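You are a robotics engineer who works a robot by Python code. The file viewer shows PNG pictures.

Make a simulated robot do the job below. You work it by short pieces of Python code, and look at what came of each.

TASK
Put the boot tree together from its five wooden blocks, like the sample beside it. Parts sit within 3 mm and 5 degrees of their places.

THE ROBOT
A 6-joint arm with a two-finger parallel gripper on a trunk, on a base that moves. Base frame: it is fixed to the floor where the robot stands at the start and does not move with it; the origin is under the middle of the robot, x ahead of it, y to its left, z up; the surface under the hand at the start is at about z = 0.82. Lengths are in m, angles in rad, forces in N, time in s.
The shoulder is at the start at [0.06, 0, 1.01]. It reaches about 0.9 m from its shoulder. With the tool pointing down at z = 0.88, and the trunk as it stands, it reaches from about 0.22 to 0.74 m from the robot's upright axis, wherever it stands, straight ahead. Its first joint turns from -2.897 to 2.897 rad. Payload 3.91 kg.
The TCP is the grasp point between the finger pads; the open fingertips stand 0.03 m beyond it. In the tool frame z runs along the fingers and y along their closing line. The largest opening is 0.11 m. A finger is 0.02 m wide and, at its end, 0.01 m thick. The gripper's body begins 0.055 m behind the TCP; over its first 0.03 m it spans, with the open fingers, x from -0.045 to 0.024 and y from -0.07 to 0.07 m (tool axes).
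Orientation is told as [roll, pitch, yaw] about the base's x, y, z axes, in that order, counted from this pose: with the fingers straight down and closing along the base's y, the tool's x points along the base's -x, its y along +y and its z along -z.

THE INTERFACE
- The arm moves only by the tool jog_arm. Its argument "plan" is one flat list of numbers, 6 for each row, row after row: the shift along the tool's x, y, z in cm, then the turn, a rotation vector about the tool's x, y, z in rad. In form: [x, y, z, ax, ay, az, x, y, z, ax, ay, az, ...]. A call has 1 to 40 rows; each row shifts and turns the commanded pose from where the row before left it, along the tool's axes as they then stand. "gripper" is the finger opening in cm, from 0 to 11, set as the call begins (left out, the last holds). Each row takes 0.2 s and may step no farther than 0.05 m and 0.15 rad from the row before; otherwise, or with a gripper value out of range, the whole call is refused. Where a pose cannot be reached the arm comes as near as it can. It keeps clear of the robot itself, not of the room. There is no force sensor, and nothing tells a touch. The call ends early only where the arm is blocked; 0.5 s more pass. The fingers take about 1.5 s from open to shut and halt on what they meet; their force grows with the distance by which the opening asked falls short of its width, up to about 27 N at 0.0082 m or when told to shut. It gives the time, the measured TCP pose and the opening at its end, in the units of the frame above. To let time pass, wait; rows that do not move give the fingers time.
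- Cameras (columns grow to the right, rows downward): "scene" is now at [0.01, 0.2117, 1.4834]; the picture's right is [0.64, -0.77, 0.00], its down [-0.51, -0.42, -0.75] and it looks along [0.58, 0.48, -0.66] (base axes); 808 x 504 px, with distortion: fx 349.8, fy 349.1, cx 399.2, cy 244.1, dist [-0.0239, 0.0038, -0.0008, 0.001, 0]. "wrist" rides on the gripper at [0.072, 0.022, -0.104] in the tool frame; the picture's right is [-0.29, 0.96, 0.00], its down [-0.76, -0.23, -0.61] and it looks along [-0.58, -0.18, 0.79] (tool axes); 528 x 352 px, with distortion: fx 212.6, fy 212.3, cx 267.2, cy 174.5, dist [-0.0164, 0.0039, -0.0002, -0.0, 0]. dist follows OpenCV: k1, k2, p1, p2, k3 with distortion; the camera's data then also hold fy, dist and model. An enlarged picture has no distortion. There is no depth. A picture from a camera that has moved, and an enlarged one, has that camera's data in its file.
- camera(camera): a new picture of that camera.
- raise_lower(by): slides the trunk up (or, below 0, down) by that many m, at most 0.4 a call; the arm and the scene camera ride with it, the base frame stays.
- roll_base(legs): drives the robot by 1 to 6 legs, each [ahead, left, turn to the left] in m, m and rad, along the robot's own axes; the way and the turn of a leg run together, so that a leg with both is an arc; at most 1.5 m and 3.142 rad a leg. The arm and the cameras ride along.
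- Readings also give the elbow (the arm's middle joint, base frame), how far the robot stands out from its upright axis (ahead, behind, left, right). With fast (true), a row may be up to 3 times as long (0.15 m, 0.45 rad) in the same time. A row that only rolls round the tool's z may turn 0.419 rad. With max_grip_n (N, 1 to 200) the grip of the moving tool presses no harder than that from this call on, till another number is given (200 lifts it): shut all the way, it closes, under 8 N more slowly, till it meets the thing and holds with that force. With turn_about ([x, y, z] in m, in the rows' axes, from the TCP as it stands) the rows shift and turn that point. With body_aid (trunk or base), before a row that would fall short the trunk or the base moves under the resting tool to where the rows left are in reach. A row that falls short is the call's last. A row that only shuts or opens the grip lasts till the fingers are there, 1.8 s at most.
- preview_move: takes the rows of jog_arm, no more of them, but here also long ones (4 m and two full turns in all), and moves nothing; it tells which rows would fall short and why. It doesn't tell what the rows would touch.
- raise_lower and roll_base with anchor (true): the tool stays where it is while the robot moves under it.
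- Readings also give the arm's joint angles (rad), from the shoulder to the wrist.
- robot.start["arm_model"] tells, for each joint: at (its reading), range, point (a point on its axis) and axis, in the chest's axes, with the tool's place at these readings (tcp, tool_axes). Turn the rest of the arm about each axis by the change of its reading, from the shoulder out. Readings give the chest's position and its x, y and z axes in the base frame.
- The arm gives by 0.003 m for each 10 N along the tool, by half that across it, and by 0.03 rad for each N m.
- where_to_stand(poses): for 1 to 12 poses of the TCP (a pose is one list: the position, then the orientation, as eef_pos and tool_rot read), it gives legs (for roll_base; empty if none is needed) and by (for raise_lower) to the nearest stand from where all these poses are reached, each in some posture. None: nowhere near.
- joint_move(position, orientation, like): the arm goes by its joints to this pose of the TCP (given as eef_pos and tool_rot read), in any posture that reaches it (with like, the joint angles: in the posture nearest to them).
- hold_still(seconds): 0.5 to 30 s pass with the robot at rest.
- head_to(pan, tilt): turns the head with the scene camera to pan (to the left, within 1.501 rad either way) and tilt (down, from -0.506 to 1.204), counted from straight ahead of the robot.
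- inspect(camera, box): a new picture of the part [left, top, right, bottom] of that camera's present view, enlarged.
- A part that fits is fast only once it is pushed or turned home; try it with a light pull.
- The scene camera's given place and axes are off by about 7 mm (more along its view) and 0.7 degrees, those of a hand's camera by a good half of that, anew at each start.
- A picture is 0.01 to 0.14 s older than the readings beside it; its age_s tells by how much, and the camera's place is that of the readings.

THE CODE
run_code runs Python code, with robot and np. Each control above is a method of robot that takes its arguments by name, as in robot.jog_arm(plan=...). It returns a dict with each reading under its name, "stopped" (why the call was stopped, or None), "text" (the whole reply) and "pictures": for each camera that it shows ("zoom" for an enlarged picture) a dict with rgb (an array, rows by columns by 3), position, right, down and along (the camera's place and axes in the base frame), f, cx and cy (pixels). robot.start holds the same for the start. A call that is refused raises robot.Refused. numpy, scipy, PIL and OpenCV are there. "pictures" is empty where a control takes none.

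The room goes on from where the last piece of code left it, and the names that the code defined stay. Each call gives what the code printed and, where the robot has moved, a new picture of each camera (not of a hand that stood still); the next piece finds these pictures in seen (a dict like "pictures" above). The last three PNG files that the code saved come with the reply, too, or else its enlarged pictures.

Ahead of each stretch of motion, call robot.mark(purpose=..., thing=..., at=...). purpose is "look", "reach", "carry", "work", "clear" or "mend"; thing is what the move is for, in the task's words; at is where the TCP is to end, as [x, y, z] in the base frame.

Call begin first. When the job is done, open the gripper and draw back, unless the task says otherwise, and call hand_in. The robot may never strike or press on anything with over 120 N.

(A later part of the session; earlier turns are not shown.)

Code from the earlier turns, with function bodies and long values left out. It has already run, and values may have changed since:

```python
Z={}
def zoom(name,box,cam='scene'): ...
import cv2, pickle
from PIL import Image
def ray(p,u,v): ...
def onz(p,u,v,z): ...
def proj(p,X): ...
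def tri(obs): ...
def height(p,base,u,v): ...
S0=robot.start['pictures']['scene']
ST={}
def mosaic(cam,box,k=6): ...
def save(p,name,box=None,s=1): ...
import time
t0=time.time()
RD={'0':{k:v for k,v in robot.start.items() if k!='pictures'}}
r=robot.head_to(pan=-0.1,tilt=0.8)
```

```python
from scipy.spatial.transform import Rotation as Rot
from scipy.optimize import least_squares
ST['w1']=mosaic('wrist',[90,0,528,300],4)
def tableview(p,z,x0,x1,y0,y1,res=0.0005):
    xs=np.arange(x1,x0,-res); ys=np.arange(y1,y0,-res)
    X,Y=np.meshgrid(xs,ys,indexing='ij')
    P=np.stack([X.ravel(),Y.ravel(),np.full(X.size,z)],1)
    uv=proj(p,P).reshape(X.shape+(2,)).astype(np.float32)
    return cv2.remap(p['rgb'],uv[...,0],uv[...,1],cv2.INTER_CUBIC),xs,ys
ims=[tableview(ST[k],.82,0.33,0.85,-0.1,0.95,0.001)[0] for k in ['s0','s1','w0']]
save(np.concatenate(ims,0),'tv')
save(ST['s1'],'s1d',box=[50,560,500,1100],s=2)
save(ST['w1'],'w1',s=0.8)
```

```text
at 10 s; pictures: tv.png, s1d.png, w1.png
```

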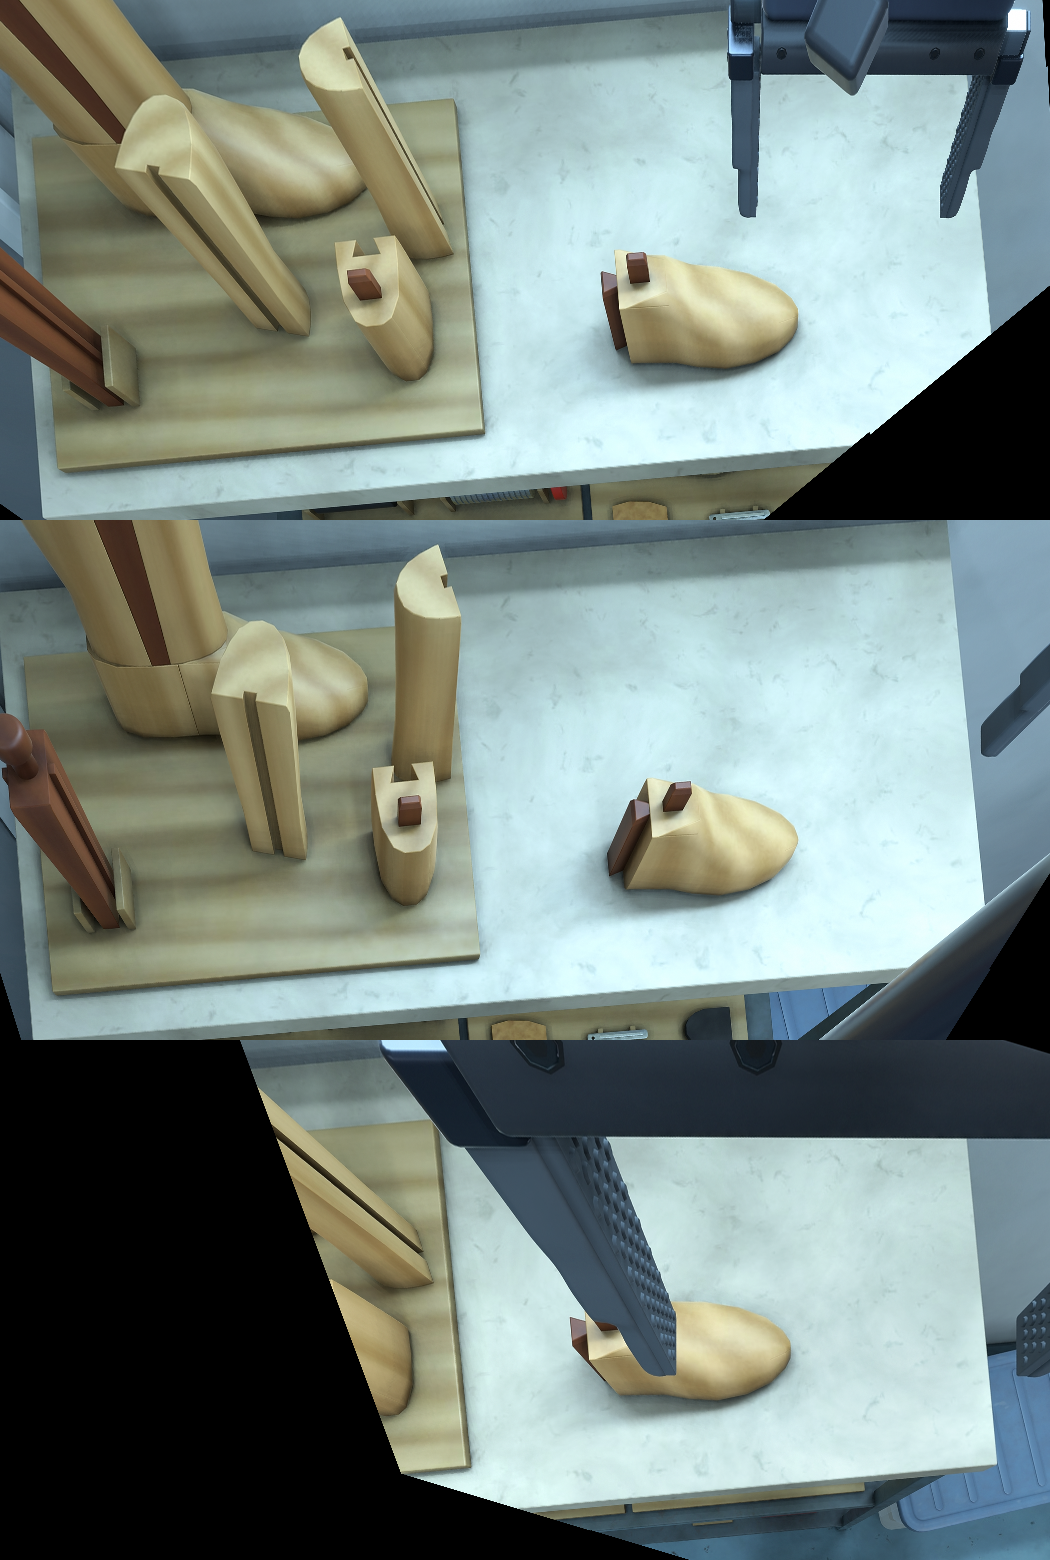

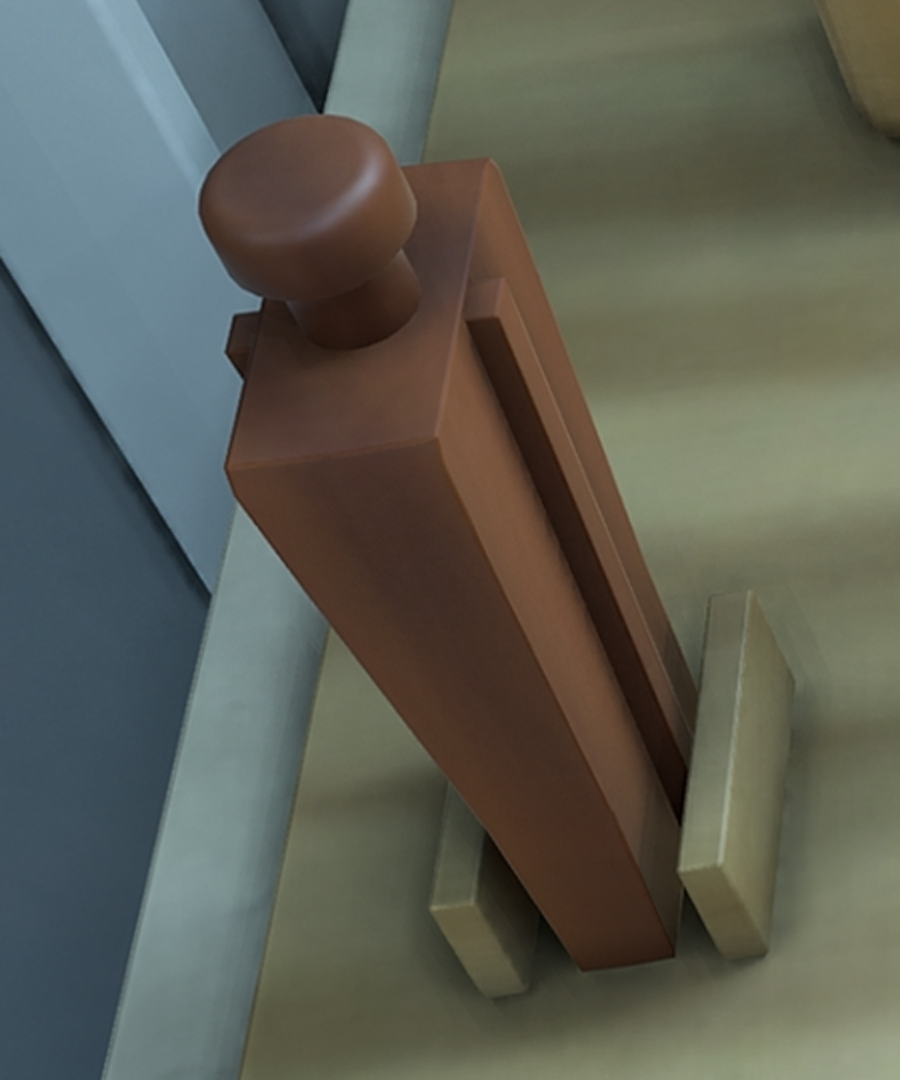

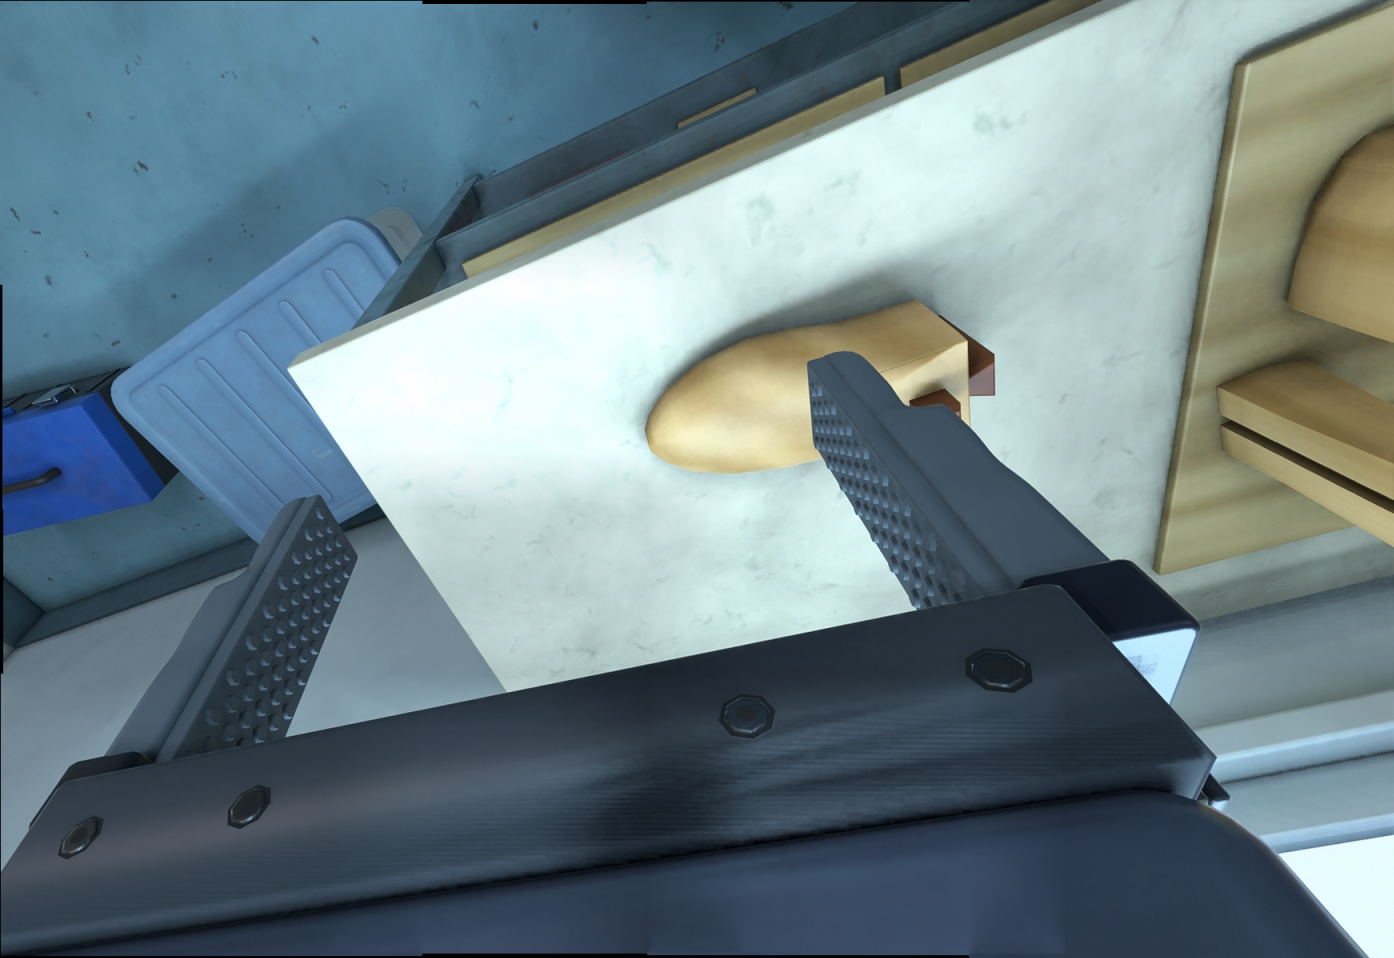

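```python
from scipy.sparse import lil_matrix
from scipy import ndimage as ndi
OBS={}   # name -> {view:(x,y,sigma_rad)}
def addn(name,view,p,u,v,sig=1.0):
    OBS.setdefault(name,{})[view]=((u-p['cx'])/p['f'],(v-p['cy'])/p['f'],sig/p['f'])
def addc(view,org,s,d,sig=1.0):
    for n,(u,v) in d.items(): addn(n,view,ST[view],org[0]+(u+.5)/s-.5,org[1]+(v+.5)/s-.5,sig)
def addz(view,z,d,sig=1.3):
    for n,(u,v) in d.items(): addn(n,view,Z[z],u,v,sig)
addz('s0','heel',dict(hFL=(360,78),hSL=(415,101),hBL=(376,124),hBR=(453,157),hSR=(462,122),hFR=(521,147),htL=(315,205),htR=(375,234),htip=(328,285),h1R=(363,284),h1L=(279,263),h2L=(262,236)))
addz('s0','calf',dict(cTL=(289,88),cTR=(399,163),cgL=(334,118),cgbL=(349,110),cgbR=(366,122),cgR=(352,131),cBL=(288,408),cBR=(377,479),cgBL=(324,436),cgBR=(340,449)))
addz('s0','shin',dict(sTn=(420,158),sTf=(462,66),sgf=(446,104),sgbf=(431,100),sgbn=(424,116),sgn=(439,120),sBn=(395,464)))
addz('s0','foot',dict(fTn=(277,241),fTf=(367,80),fBn=(217,421),fdBn=(180,346),fdTn=(246,164),fdTf=(281,105),ftnr=(367,197),ftnf=(446,235),fA=(498,298),fL=(479,343)))
addz('s0','key',dict(kTnL=(309,139),kTnR=(367,165),kTfR=(474,96),kBnL=(380,437),kBnR=(407,450),krn=(426,139),krf=(439,133),khA=(420,416),khB=(409,408),khC=(517,340)))
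addz('s0','sample',dict(mTnL=(318,101),mTnR=(362,114),mTfR=(416,78),mBnL=(334,304)))
addc('s1',(650,250),1.6,dict(hFL=(687,640),hSL=(769,628),hBL=(759,679),hBR=(866,660),hSR=(835,617),hFR=(916,604),htL=(801,808),htR=(888,794),htip=(835,890),h1R=(905,880),h1L=(787,876),h2L=(736,817),
 cTL=(89,479),cTR=(365,492),cgL=(203,484),cgbL=(208,464),cgbR=(257,465),cgR=(251,487),cBL=(204,934),cBR=(425,947),cgBL=(293,938),cgBR=(335,941),
 sTn=(967,233),sTf=(873,82),sgf=(911,142),sgbf=(889,148),sgbn=(905,172),sgn=(928,167),sBn=(988,648)))
addc('s1',(1620,560),2,dict(fTn=(318,335),fTf=(218,121),fBn=(260,554),fdBn=(156,506),fdTn=(217,277),fdTf=(183,199),ftnr=(336,234),ftnf=(425,222),fA=(520,253),fL=(531,304)))
addc('s1',(50,560),2,dict(kTnL=(227,467),kTnR=(437,437),kTfR=(491,158),kBnL=(582,970),kBnR=(674,958),krn=(498,317),krf=(503,279),khA=(719,866),khB=(679,871),khC=(751,591)))
addc('s1',(200,0),1.4,dict(mTnL=(359,300),mTnR=(489,287),mTfR=(500,156),mBnL=(526,720)))
addc('w1',(0,0),0.8,dict(fTn=(967,340),fBn=(916,301),sBn=(1218,387)),1.5)
MOUNT={'scene':np.zeros(6),'wrist':np.zeros(6)}; DV={}; ZT=[0.82]
def campose(p,m,dv=None):
    R=np.stack([p['right'],p['down'],p['along']],1); U,_,Vt=np.linalg.svd(R); R=U@Vt
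    o=np.array(p['position'],float)
    if dv is not None: R=Rot.from_rotvec(dv[3:]).as_matrix()@R; o=o+dv[:3]
    return o+R@m[:3], R@Rot.from_rotvec(m[3:]).as_matrix()
def cor(k):
    p=ST[k]; o,R=campose(p,MOUNT[p['cam']],DV.get(k))
    q=dict(p); q.update(position=o,right=R[:,0],down=R[:,1],along=R[:,2]); return q
TB=(0.36,0.82,-0.06,0.47); RES=0.0005
def tex(k):
    im,xs,ys=tableview(cor(k),ZT[0],*TB,RES); im=im.astype(np.float32)
    g=im.mean(2); ok=(im[...,2]>im[...,0]-8)&(g>120)
    gs=ndi.gaussian_filter(g,1.2); ok&=np.hypot(*np.gradient(gs))<5
    ok=ndi.binary_erosion(ok,iterations=5)
    w=ndi.gaussian_filter(ok.astype(np.float32),6); lo=ndi.gaussian_filter(g*ok,6)/np.maximum(w,1e-3)
    return ((gs-lo)*ok).astype(np.float32),ok,xs,ys
def match_table(k,ref='s1',R=30,h=30,thr=0.6):
    A,oa,xs,ys=tex(ref); B,ob,_,_=tex(k); pa,pb=cor(ref),cor(k); n=0; sh=[]
    for nm in [q for q in OBS if q.startswith('T_')]: OBS[nm].pop(k,None)
    for i in range(h+32,len(xs)-h-32,50):
        for j in range(h+32,len(ys)-h-32,50):
            if oa[i-h:i+h+1,j-h:j+h+1].mean()<0.99: continue
            c=cv2.matchTemplate(B[i-h-R:i+h+R+1,j-h-R:j+h+R+1],A[i-h:i+h+1,j-h:j+h+1],cv2.TM_CCOEFF_NORMED)
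            a,b=np.unravel_index(c.argmax(),c.shape)
            if c[a,b]<thr or min(a,b)<1 or max(a,b)>2*R-1: continue
            ii,jj=i+a-R,j+b-R
            if ob[ii-h:ii+h+1,jj-h:jj+h+1].mean()<0.97: continue
            da=0.5*(c[a-1,b]-c[a+1,b])/(c[a-1,b]-2*c[a,b]+c[a+1,b]); db=0.5*(c[a,b-1]-c[a,b+1])/(c[a,b-1]-2*c[a,b]+c[a,b+1])
            nm=f'T_{i}_{j}'
            if ref in OBS.get(nm,{}):
                x,y,_=OBS[nm][ref]; X0=onz(pa,x*pa['f']+pa['cx'],y*pa['f']+pa['cy'],ZT[0])
            else:
                X0=np.array([xs[i],ys[j],ZT[0]]); addn(nm,ref,pa,*proj(pa,X0)[0],0.7)
            X1=X0+np.array([-(ii+da-i)*RES,-(jj+db-j)*RES,0])
            dist=np.linalg.norm(X1-pb['position'])
            addn(nm,k,pb,*proj(pb,X1)[0],max(0.7,0.00025*pb['f']/dist)); n+=1; sh.append(X1-X0)
    print(k,'matches',n,np.median(sh,0) if n else None)
for k in ['s0','w0','w1']: match_table(k)
PTS={}
def BA(sp=0.0005,sr=0.001,verbose=True,extra=None):
    names=[n for n in OBS if len(OBS[n])>=2]; views=sorted({v for n in names for v in OBS[n]})
    for n in names:
        if n not in PTS:
            ob=[(cor(v),x*ST[v]['f']+ST[v]['cx'],y*ST[v]['f']+ST[v]['cy']) for v,(x,y,s) in OBS[n].items()]
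            PTS[n]=onz(*ob[0],ZT[0]) if n.startswith('T_') else tri(ob)[0]
    rows=[(i,views.index(v),x,y,s) for i,n in enumerate(names) for v,(x,y,s) in OBS[n].items()]
    I=np.array([r[0] for r in rows]);V=np.array([r[1] for r in rows]);M=np.array([r[2:] for r in rows])
    isT=np.array([n.startswith('T_') for n in names]); nv=len(views); off=13+6*nv
    x0=np.concatenate([MOUNT['scene'],MOUNT['wrist'],ZT]+[DV.get(v,np.zeros(6)) for v in views]+[PTS[n] for n in names])
    def res(x):
        P=x[off:].reshape(-1,3); cs=[campose(ST[v],x[:6] if ST[v]['cam']=='scene' else x[6:12],x[13+6*i:19+6*i]) for i,v in enumerate(views)]
        O=np.array([c[0] for c in cs]);Rr=np.array([c[1] for c in cs])
        c=np.einsum('ni,nij->nj',P[I]-O[V],Rr[V]); e=(c[:,:2]/c[:,2:]-M[:,:2])/M[:,2:]
        n=np.linalg.norm(e,axis=1,keepdims=True); e=e*np.sqrt(8*np.log1p(n*n/8)+1e-12)/np.maximum(n,1e-6)
        out=[e.ravel(),(P[isT,2]-x[12])/1e-4,x[:3]/.005,x[3:6]/.008,x[6:9]/.003,x[9:12]/.005,(x[13:off].reshape(-1,6)/np.array([sp]*3+[sr]*3)).ravel()]
        if extra: out.append(extra(x,dict(zip(names,P))))
        return np.concatenate(out)
    x=x0.copy(); lam=1e-4
    for it in range(25):
        r0=res(x); J=np.zeros((len(r0),len(x)))
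        for j in range(off):
            d=x.copy(); d[j]+=1e-7; J[:,j]=(res(d)-r0)/1e-7
        for a in range(3):
            d=x.copy(); d[off+a::3]+=1e-7; col=(res(d)-r0)/1e-7
            for q in range(2): J[2*np.arange(len(I))+q,off+3*I+a]=col[2*np.arange(len(I))+q]
            ti=np.where(isT)[0]; J[2*len(I)+np.arange(len(ti)),off+3*ti+a]=col[2*len(I)+np.arange(len(ti))]
        H=J.T@J; g=J.T@r0
        while True:
            dx=-np.linalg.solve(H+lam*np.diag(np.diag(H))*1e-3,g)
            if (res(x+dx)**2).sum()<=(r0**2).sum() or lam>1e6: break
            lam*=10
        x=x+dx; lam/=10
        if np.abs(dx).max()<2e-6: break
    C=np.sqrt(np.diag(np.linalg.inv(H)))
    MOUNT['scene'],MOUNT['wrist']=x[:6].copy(),x[6:12].copy(); ZT[0]=x[12]
    for i,v in enumerate(views): DV[v]=x[13+6*i:19+6*i].copy()
    for i,n in enumerate(names): PTS[n]=x[off+3*i:off+3*i+3].copy()
    e=res(x)[:2*len(I)].reshape(-1,2)
    if verbose:
        print('scene',x[:6],C[:6]);print('wrist',x[6:12],C[6:12]);print('zt',x[12],C[12],'it',it)
        for i,v in enumerate(views): print(v,DV[v],'rms',np.sqrt((e[V==i]**2).mean()).round(2),(V==i).sum())
        for j in np.where(np.linalg.norm(e,axis=1)>2.5)[0]: print('big',names[I[j]],views[V[j]],e[j])
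BA()
for k in ['s0','w0','w1']: match_table(k,R=8)
BA()
for n in PTS:
    if not n.startswith('T_'): print(n,PTS[n])
```

```text
s0 matches 164 [ 0.0064 -0.0085  0.    ]
w0 matches 28 [0.0137 0.0041 0.    ]
w1 matches 26 [0.0139 0.003  0.    ]
scene [-0.0068 -0.002  -0.0036  0.0113  0.0007 -0.0084] [0.0022 0.0024 0.0038 0.001  0.0029 0.0028]
wrist [ 0.0029 -0.0004  0.001   0.0003 -0.0027 -0.0031] [0.0019 0.0022 0.0023 0.0031 0.003  0.0033]
zt 0.8236528063436794 0.004704319192885253 it 24
s0 [-0.0002 -0.     -0.     -0.0001  0.0001  0.0001] rms 0.52 217
s1 [ 0.0002 -0.      0.     -0.0001 -0.0003  0.    ] rms 0.25 217
w0 [-0.0001 -0.0004  0.0003 -0.0004 -0.0001 -0.0004] rms 0.32 28
w1 [ 0.0001  0.0005 -0.0003  0.0002  0.0001  0.0005] rms 0.49 29
big h1R s0 [-2.832   4.3768]
big h1L s0 [ 2.4474 -3.7967]
big h2L s0 [ 3.3835 -5.4168]
big fBn w1 [-2.4999 -1.1686]
s0 matches 168 [-0.  0.  0.]
w0 matches 134 [-0.0002  0.0002  0.    ]
w1 matches 133 [-0.0003  0.      0.    ]
scene [-0.0065 -0.0022 -0.0035  0.0115  0.0003 -0.0088] [0.0021 0.0023 0.0037 0.0009 0.0029 0.0027]
wrist [ 0.0027 -0.0009  0.0005 -0.0027 -0.0021 -0.0032] [0.0018 0.002  0.0022 0.0011 0.0025 0.003 ]
zt 0.8237782797181108 0.004504298015503119 it 12
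s0 [-0.0002 -0.0001 -0.     -0.0003  0.     -0.    ] rms 0.52 221
s1 [ 0.0002 -0.      0.0001  0.0001 -0.0004  0.0001] rms 0.21 243
w0 [ 0.0001 -0.0005  0.0004 -0.0003  0.0003 -0.0005] rms 0.14 134
w1 [-0.      0.0006 -0.0004  0.0001 -0.0004  0.0006] rms 0.24 136
big h1R s0 [-2.8305  4.382 ]
big h1L s0 [ 2.4437 -3.7908]
big h2L s0 [ 3.4056 -5.4015]
big fBn w1 [-2.531  -1.1618]
hFL [0.5465 0.5813 0.9006]
hSL [0.5475 0.562  0.9019]
hBL [0.5324 0.5651 0.9014]
hBR [0.5362 0.5401 0.9011]
hSR [0.5496 0.5465 0.9016]
hFR [0.5519 0.5272 0.9017]
htL [0.493  0.5575 0.9024]
htR [0.4953 0.538  0.9021]
htip [0.4916 0.5507 0.8746]
h1R [0.4826 0.5353 0.8873]
h1L [0.486  0.5615 0.8865]
h2L [0.4999 0.5721 0.8918]
cTL [0.53   0.7027 0.9814]
cTR [0.5219 0.645  0.9808]
cgL [0.5269 0.6789 0.9811]
cgbL [0.5341 0.6785 0.9802]
cgbR [0.5309 0.6678 0.982 ]
cgR [0.5248 0.6687 0.9814]
cBL [0.5237 0.702  0.8313]
cBR [0.5149 0.6488 0.8321]
cgBL [0.5208 0.6806 0.8313]
cgBR [0.5183 0.6704 0.8323]
sTn [0.592  0.5119 0.9822]
sTf [0.6482 0.5294 0.982 ]
sgf [0.6256 0.522  0.9815]
sgbf [0.6241 0.5273 0.9814]
sgbn [0.6149 0.5243 0.9815]
sgn [0.6159 0.5188 0.9818]
sBn [0.5976 0.5053 0.8337]
fTn [0.493  0.3274 0.8933]
fTf [0.547  0.3323 0.8931]
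fBn [0.492 0.327 0.828]
fdBn [0.5069 0.3435 0.8253]
fdTn [0.5084 0.3423 0.8926]
fdTf [0.528  0.3439 0.8929]
ftnr [0.5164 0.3177 0.8935]
ftnf [0.5181 0.3001 0.8934]
fA [0.5094 0.2845 0.8936]
fL [0.5015 0.2835 0.8875]
kTnL [0.4399 0.8549 0.9814]
kTnR [0.4428 0.8248 0.9816]
kTfR [0.5019 0.8309 0.98  ]
kBnL [0.445  0.8495 0.8299]
kBnR [0.4457 0.8335 0.8308]
krn [0.4685 0.8224 0.9796]
krf [0.4771 0.8239 0.9784]
khA [0.4432 0.8167 0.8615]
khB [0.4428 0.8232 0.8619]
khC [0.502  0.8223 0.8616]
mTnL [0.6297 0.7838 1.0515]
mTnR [0.6343 0.7535 1.0504]
mTfR [0.6929 0.7593 1.05  ]
mBnL [0.6336 0.7774 0.9029]
at 10 s; pictures: none, as the robot has not moved
```

```python
for n in ['htip','h1R','h1L','h2L']: OBS.pop(n); PTS.pop(n)
OBS['fBn'].pop('w1')
BA(sp=0.0006)
def cpx(org,s,u,v): return org[0]+(u+.5)/s-.5, org[1]+(v+.5)/s-.5
c1=cor('s1'); zb=ZT[0]+0.008
A=lambda u,v,z: onz(c1,*cpx((200,0),1.4,u,v),z)
fw=np.array([np.sin(np.radians(5.2)),-np.cos(np.radians(5.2)),0]); lf=np.array([-fw[1],fw[0],0])
print('sample top side dir',A(500,156,zb+.22)-A(489,287,zb+.22))
J=A(611,711,zb+.07)
for n,(u,v,h) in dict(joint=(611,711,.07),jointB=(654,869,0),keyBr=(526,720,.07),keyBf=(585,712,.07),keyTr=(359,300,.22),keyTf=(489,287,.22),keyTff=(500,156,.22),calftip=(107,262,.22),shintip=(668,199,.22),gr1=(341,245,.22),gr2=(345,224,.22),gf1=(519,226,.22),gf2=(521,206,.22),shinB=(775,630,.07)).items():
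    X=A(u,v,zb+h)-J; print(n,(X@fw*1e3).round(1),(X@lf*1e3).round(1))
def rect(k,c,z,yaw,half=0.05,res=0.00025):
    g=np.arange(-half,half,res); U,V=np.meshgrid(-g,-g,indexing='ij')
    f_=np.array([np.cos(yaw),np.sin(yaw),0]); l_=np.array([-np.sin(yaw),np.cos(yaw),0])
    P=np.array([c[0],c[1],z])+U.reshape(-1,1)*f_+V.reshape(-1,1)*l_
    q=cor(k); uv=proj(q,P).reshape(U.shape+(2,)).astype(np.float32)
    im=cv2.remap(q['rgb'],uv[...,0],uv[...,1],cv2.INTER_CUBIC); n=len(g)
    for t in np.arange(0,n,int(round(0.01/res))):
        im[t,::4]=(255,0,0) ; im[::4,t]=(255,0,0)
    return im
rows=[]
for k in ['s0','s1']:
    rows.append(np.concatenate([rect(k,(0.5492-0.04*.995,0.5543-0.04*.099),0.9015,np.radians(5.7)),rect(k,(0.526+0.03*.99,0.6738-0.03*.139),0.9812,np.radians(172)),rect(k,(0.6201-0.02*.297,0.5206+0.02*.955),0.9818,np.radians(107.3))],1))
save(np.concatenate(rows,0),'rect')
```

```text
scene [-0.0062 -0.0023 -0.0033  0.0115  0.0004 -0.0088] [0.0022 0.0023 0.0038 0.0009 0.0029 0.0027]
wrist [ 0.0027 -0.0009  0.0005 -0.0028 -0.0021 -0.0032] [0.0019 0.002  0.0022 0.0011 0.0025 0.003 ]
zt 0.824058945749857 0.004590198723657103 it 2
s0 [-0.0002 -0.0001 -0.     -0.0003  0.     -0.    ] rms 0.23 217
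s1 [ 0.0002 -0.      0.0001  0.0001 -0.0004  0.0001] rms 0.19 239
w0 [ 0.0001 -0.0005  0.0004 -0.0002  0.0004 -0.0005] rms 0.14 134
w1 [-0.0001  0.0006 -0.0004  0.0001 -0.0004  0.0005] rms 0.17 135
sample top side dir [0.0578 0.0057 0.    ]
joint 0.0 0.0
jointB -1.6 3.7
keyBr -23.5 0.5
keyBf -7.2 0.9
keyTr -29.8 -4.2
keyTf 1.1 -4.2
keyTff 0.7 53.9
calftip -92.6 22.8
shintip 43.9 26.5
gr1 -36.2 20.3
gr2 -36.1 29.4
gf1 7.1 21.0
gf2 7.2 29.8
shinB 46.1 26.2
at 10 s; pictures: rect.png
```

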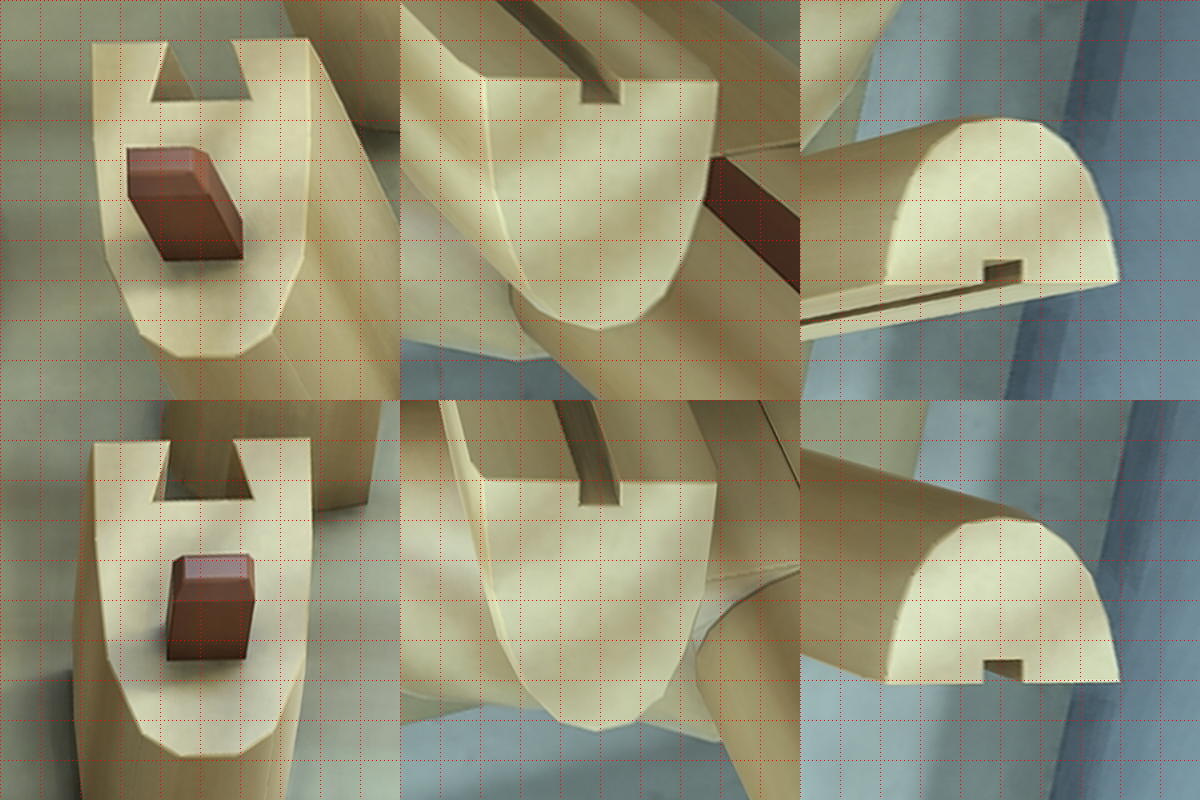

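```python
from scipy.spatial.transform import Slerp
from scipy.interpolate import CubicSpline
R0=np.diag([-1.,1,-1])
def RT(yaw,roll=0,pitch=0):
    """tool axes for a yaw in degrees; roll, pitch (degrees) about the yawed axes"""
    return Rot.from_euler('xyz',[roll,pitch,yaw],degrees=True).as_matrix()@R0
CMD={'p':np.array([0.3947,0.1446,1.1206]),'R':RT(0)}
LOG=[]
def rows_of(poses):
    p,R=CMD['p'],CMD['R']; out=[]
    for q,Q in poses:
        out+=list(R.T@(q-p)*100)+list(Rot.from_matrix(R.T@Q).as_rotvec()); p,R=q,Q
    return [float(round(v,5)) for v in out]
def ease(n):
    t=np.arange(1,n+1)/n; a=0.3 if n>5 else 0.5
    v=1/(1-a)
    return np.where(t<a,v*t*t/(2*a),np.where(t>1-a,1-v*(1-t)**2/(2*a),v*(t-a/2)))
def path(way,step=0.035,turn=0.13,blend=0.04,nmin=3):
    """way: list of (position, [roll,pitch,yaw] in degrees); corners are rounded"""
    e0=Rot.from_matrix(CMD['R']@R0).as_euler('xyz',degrees=True)
    K=[np.r_[CMD['p'],e0]]+[np.r_[p,e] for p,e in way]
    K=np.array(K,float); K[0,5]+=360*np.round((K[1,5]-K[0,5])/360) if abs(K[1,5]-K[0,5])>200 else 0
    pts=[K[0]]
    for i in range(1,len(K)-1):
        a,b,c=K[i-1],K[i],K[i+1]; la=np.linalg.norm((b-a)[:3]); lc=np.linalg.norm((c-b)[:3])
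        s=b+(a-b)*min(0.5,blend/max(la,1e-6)); e=b+(c-b)*min(0.5,blend/max(lc,1e-6))
        pts+=[(1-t)**2*s+2*t*(1-t)*b+t*t*e for t in np.linspace(0,1,12)]
    pts.append(K[-1]); pts=np.array(pts); d=np.diff(pts,axis=0)
    L=np.r_[0,np.cumsum(np.maximum(np.maximum(np.linalg.norm(d[:,:3],axis=1)/step,np.radians(np.linalg.norm(d[:,3:],axis=1))/turn),1e-9))]
    n=max(nmin,int(np.ceil(L[-1]/0.7)))
    if n<=5: n=max(nmin,min(6,int(np.ceil(L[-1]/0.5))))
    s=ease(n)*L[-1]; Q=np.stack([np.interp(s,L,pts[:,j]) for j in range(6)],1)
    return [(q[:3],RT(q[5],q[3],q[4])) for q in Q]
def run(poses,**kw):
    r=None
    for i in range(0,len(poses),40):
        ch=poses[i:i+40]; r=robot.jog_arm(plan=rows_of(ch),**kw); CMD['p'],CMD['R']=ch[-1][0].copy(),ch[-1][1].copy()
        if r['stopped']: print('STOPPED',r['stopped']); break
    LOG.append((CMD['p'].copy(),CMD['R'].copy(),{k:v for k,v in r.items() if k!='pictures'}))
    Rm=Rot.from_euler('xyz',r['tool_rot']).as_matrix()@R0
    print('t',r['t'],'cmd',CMD['p'],'err mm',((np.array(r['eef_pos'])-CMD['p'])*1e3).round(1),'rot err',Rot.from_matrix(Rm@CMD['R'].T).as_rotvec().round(4),'gap',r['finger_gap'],'trunk',r['trunk travel left (down, up)'],r['joint angles'])
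    return r
TP={}
def shot(name,cam,box,k=None):
    ST[name]=mosaic(cam,box,k or (6 if cam=='scene' else 4)); TP[name]=(CMD['p'].copy(),CMD['R'].copy(),len(LOG)-1); return ST[name]
robot.mark(purpose='reach',thing='heel block',at=[0.521,0.5515,0.8915])
r=run(path([([0.455,0.335,1.035],[0,0,3])]))
print(r['text'])
shot('w2','wrist',[60,0,528,260]); save(ST['w2'],'w2',s=0.75)
```

```text
t 12.7 cmd [0.455 0.335 1.035] err mm [ 1.9  0.8 -0.5] rot err [ 0.0029  0.0021 -0.0044] gap 0.11 trunk [-0.45, 0.14] [0.195, 0.332, 0.0, 1.527, 0.002, 1.285, -0.246]
t: 12.7
eef_pos: [0.4569, 0.3358, 1.0345]
tool_rot: [0.003, 0.002, 0.048]
finger_gap: 0.11
joint angles: [0.195, 0.332, 0.0, 1.527, 0.002, 1.285, -0.246]
elbow: [0.1478, 0.3977, 1.3667]
joints allow a turn about the tool's z of: [3.142, -2.618]
trunk travel left (down, up): [-0.45, 0.14]
robot x, y, heading: [0.0019, 0.4123, 0.0]
stands out: [0.502, 0.296, 0.296, 0.296]
chest position: [0.0009, 0.4127, 1.0098]
chest axes: [[1.0, 0.0001, -0.0005], [-0.0001, 1.0, -0.0003], [0.0005, 0.0003, 1.0]]
head pan, tilt: [-0.098, 0.799]
at 13 s; pictures: scene, wrist, w2.png
```

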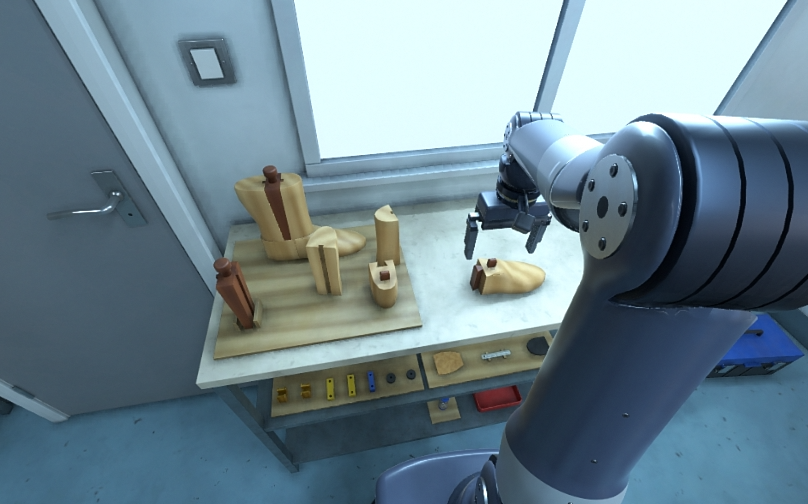

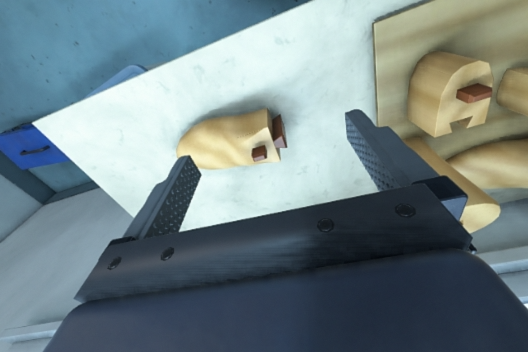

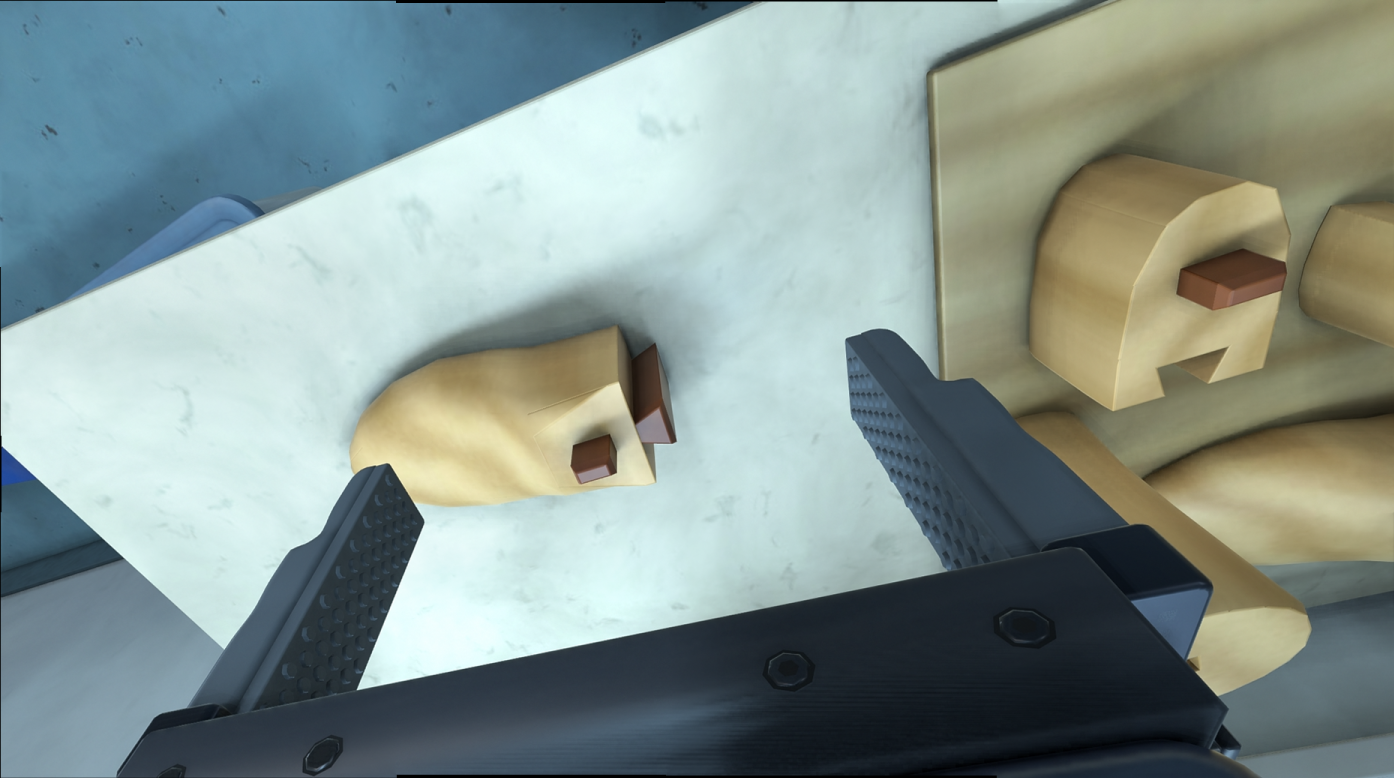

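```python
RW=None
def wtool(k):
    p=ST[k]; return np.array(p['position']),np.stack([p['right'],p['down'],p['along']],1)
o,Rc=wtool('w0'); Rt=np.array(robot.start['arm_model']['tool_axes']).T
RW=Rt.T@Rc; PW=np.array([0.072,0.022,-0.104]); print(RW)
TP['w1']=(np.array([0.3947,0.1446,1.1206]),RT(0),0)
def camtool(k):
    o,Rc=wtool(k); R=Rc@RW.T; return o-R@PW,R
for k in ['w1','w2']:
    p,R=camtool(k); print(k,(p-TP[k][0])*1e3,Rot.from_matrix(R@TP[k][1].T).as_rotvec())
shot('w2z','wrist',[225,95,300,170],6); save(ST['w2z'],'w2z',s=2)
shot('s2','scene',[440,170,570,300]); save(ST['s2'],'s2',s=1.3)
print(ST['s2']['position'],ST['s2']['along'],ST['s1']['position'],ST['s1']['along'],ST['w2z']['position'],ST['w2']['position'])
addc('w2',(0,0),0.75,dict(hFR=(1113,410),hFL=(1263,369),hSR=(1163,397),hBR=(1158,368),hBL=(1228,347),hSL=(1209,383),htR=(1179,269),fTn=(619,382),fTf=(655,484),fBn=(617,326),fdBn=(656,344)),1.5)
match_table('w2'); BA(sp=0.0006)
```

```text
[[-0.2885 -0.7607 -0.5815]
 [ 0.9575 -0.2285 -0.1762]
 [ 0.0012 -0.6075  0.7944]]
w1 [ 0.3689 -0.916   0.8774] [ 0.001   0.0012 -0.0002]
w2 [ 0.6626  1.9386 -0.9734] [ 0.0034 -0.     -0.0057]
[0.0267 0.5586 1.4762] [ 0.6935 -0.0685 -0.7172] [0.0265 0.558  1.4763] [ 0.6936 -0.0682 -0.7172] [0.3827 0.3552 1.1381] [0.3827 0.3552 1.1381]
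w2 matches 116 [-0.0005  0.003   0.    ]
scene [-0.0079 -0.0003 -0.0085  0.0112 -0.0002 -0.0095] [0.0016 0.0021 0.0024 0.0009 0.0022 0.002 ]
wrist [-0.     -0.0014  0.0013 -0.0019 -0.0014 -0.0049] [0.0012 0.0019 0.0021 0.0009 0.0018 0.0023]
zt 0.8177796588303009 0.003005062751453917 it 9
s0 [-0.0001 -0.0002  0.0003 -0.0002  0.0002  0.    ] rms 0.26 217
s1 [ 0.0001  0.0002 -0.0002 -0.0001 -0.0004  0.0001] rms 0.2 243
w0 [-0.     -0.0003  0.0003 -0.0001  0.0001 -0.0012] rms 0.14 134
w1 [-0.0001  0.0008 -0.0005  0.0002 -0.0007 -0.0002] rms 0.18 135
w2 [ 0.0001 -0.0004  0.0001 -0.0003  0.0006  0.0015] rms 0.27 127
at 13 s; pictures: w2z.png, s2.png
```

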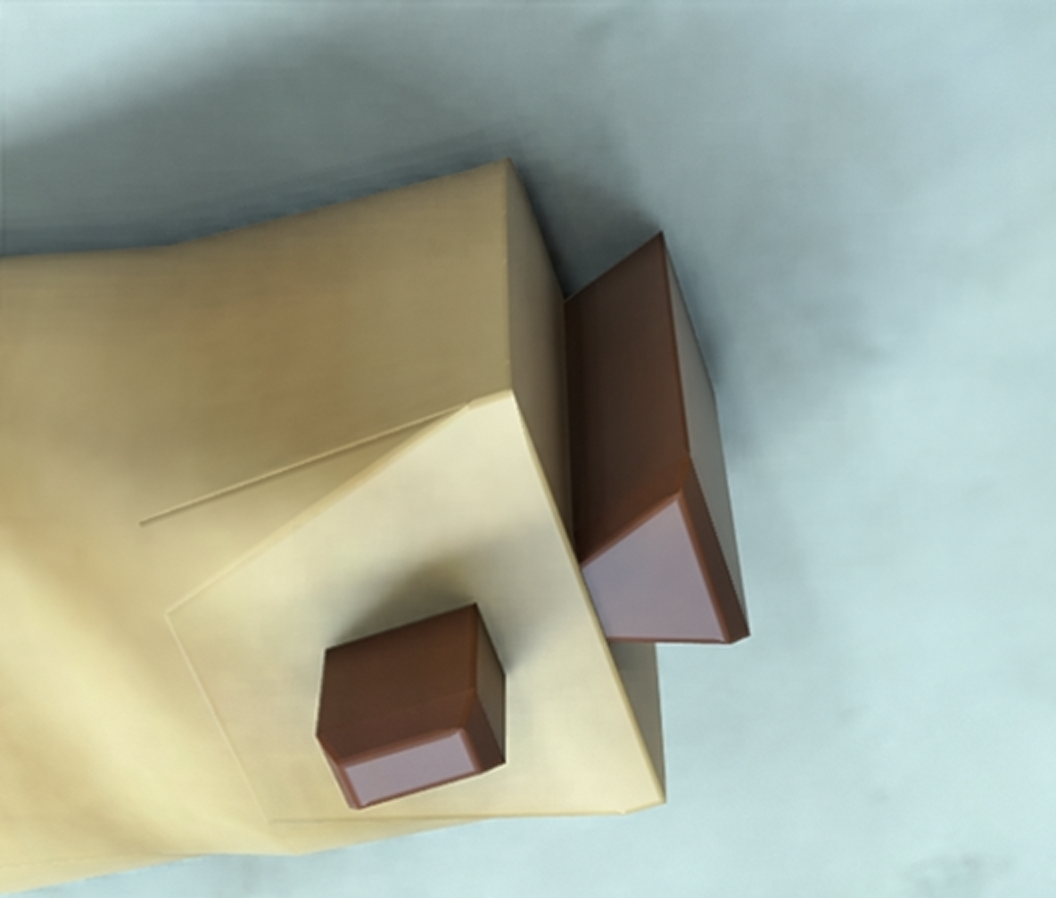

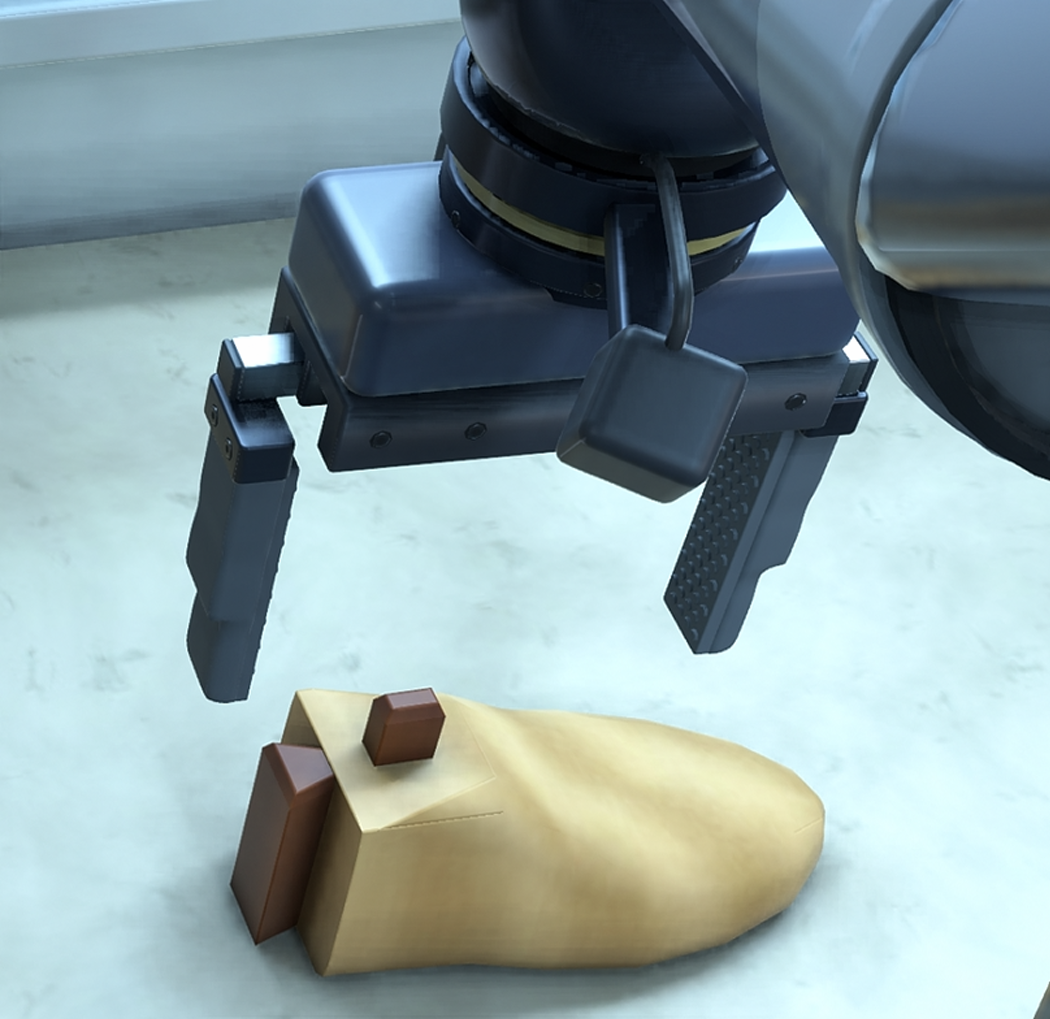

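```python
def montage(items,name,h=20,s=6,cols=5):
    tiles=[]
    for lab,k,u,v in items:
        im=ST[k]['rgb']; M=np.array([[s,0,h*s-s*u],[0,s,h*s-s*v]],float)
        t=cv2.warpAffine(im,M,(2*h*s,2*h*s),flags=cv2.INTER_CUBIC).astype(np.float32)
        lo,hi=np.percentile(t,1),np.percentile(t,99); t=(np.clip((t-lo)/(hi-lo+1),0,1)**0.8*255).astype(np.uint8).copy()
        c=h*s
        for a,b in [((c-14,c),(c-4,c)),((c+4,c),(c+14,c)),((c,c-14),(c,c-4)),((c,c+4),(c,c+14))]: cv2.line(t,a,b,(255,0,0),1)
        cv2.putText(t,lab+' '+k,(3,14),0,0.5,(255,255,0),1); t[-1]=0;t[:,-1]=0; tiles.append(t)
    while len(tiles)%cols: tiles.append(np.zeros_like(tiles[0]))
    save(np.concatenate([np.concatenate(tiles[i:i+cols],1) for i in range(0,len(tiles),cols)],0),name)
G={}
def g(k,s,d):
    for n,(u,v) in d.items(): G[(n,k)]=np.array(cpx((0,0),s,u,v))
g('w2',.75,dict(Pn=(845,340),Pf=(850,415),Mn=(388,464),Mf=(424,521),sc1=(1024,628),sc2=(789,670),sc3=(323,755)))
g('w1',.8,dict(sc4=(80,836)))
g('s2',1.3,dict(Mf=(665,600),Mn=(694,653),Pn=(246,699),sc1=(380,438),sc2=(476,431),sc4=(795,401)))
g('s0',.5,dict(sc1=(1021,478),sc3=(1235,576),sc4=(1305,607),Mn=(1205,738),Mf=(1212,705),Pn=(925,587)))
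montage([(n,k,*uv) for (n,k),uv in G.items()],'m',h=24,s=5)
```

```text
at 13 s; pictures: m.png
```

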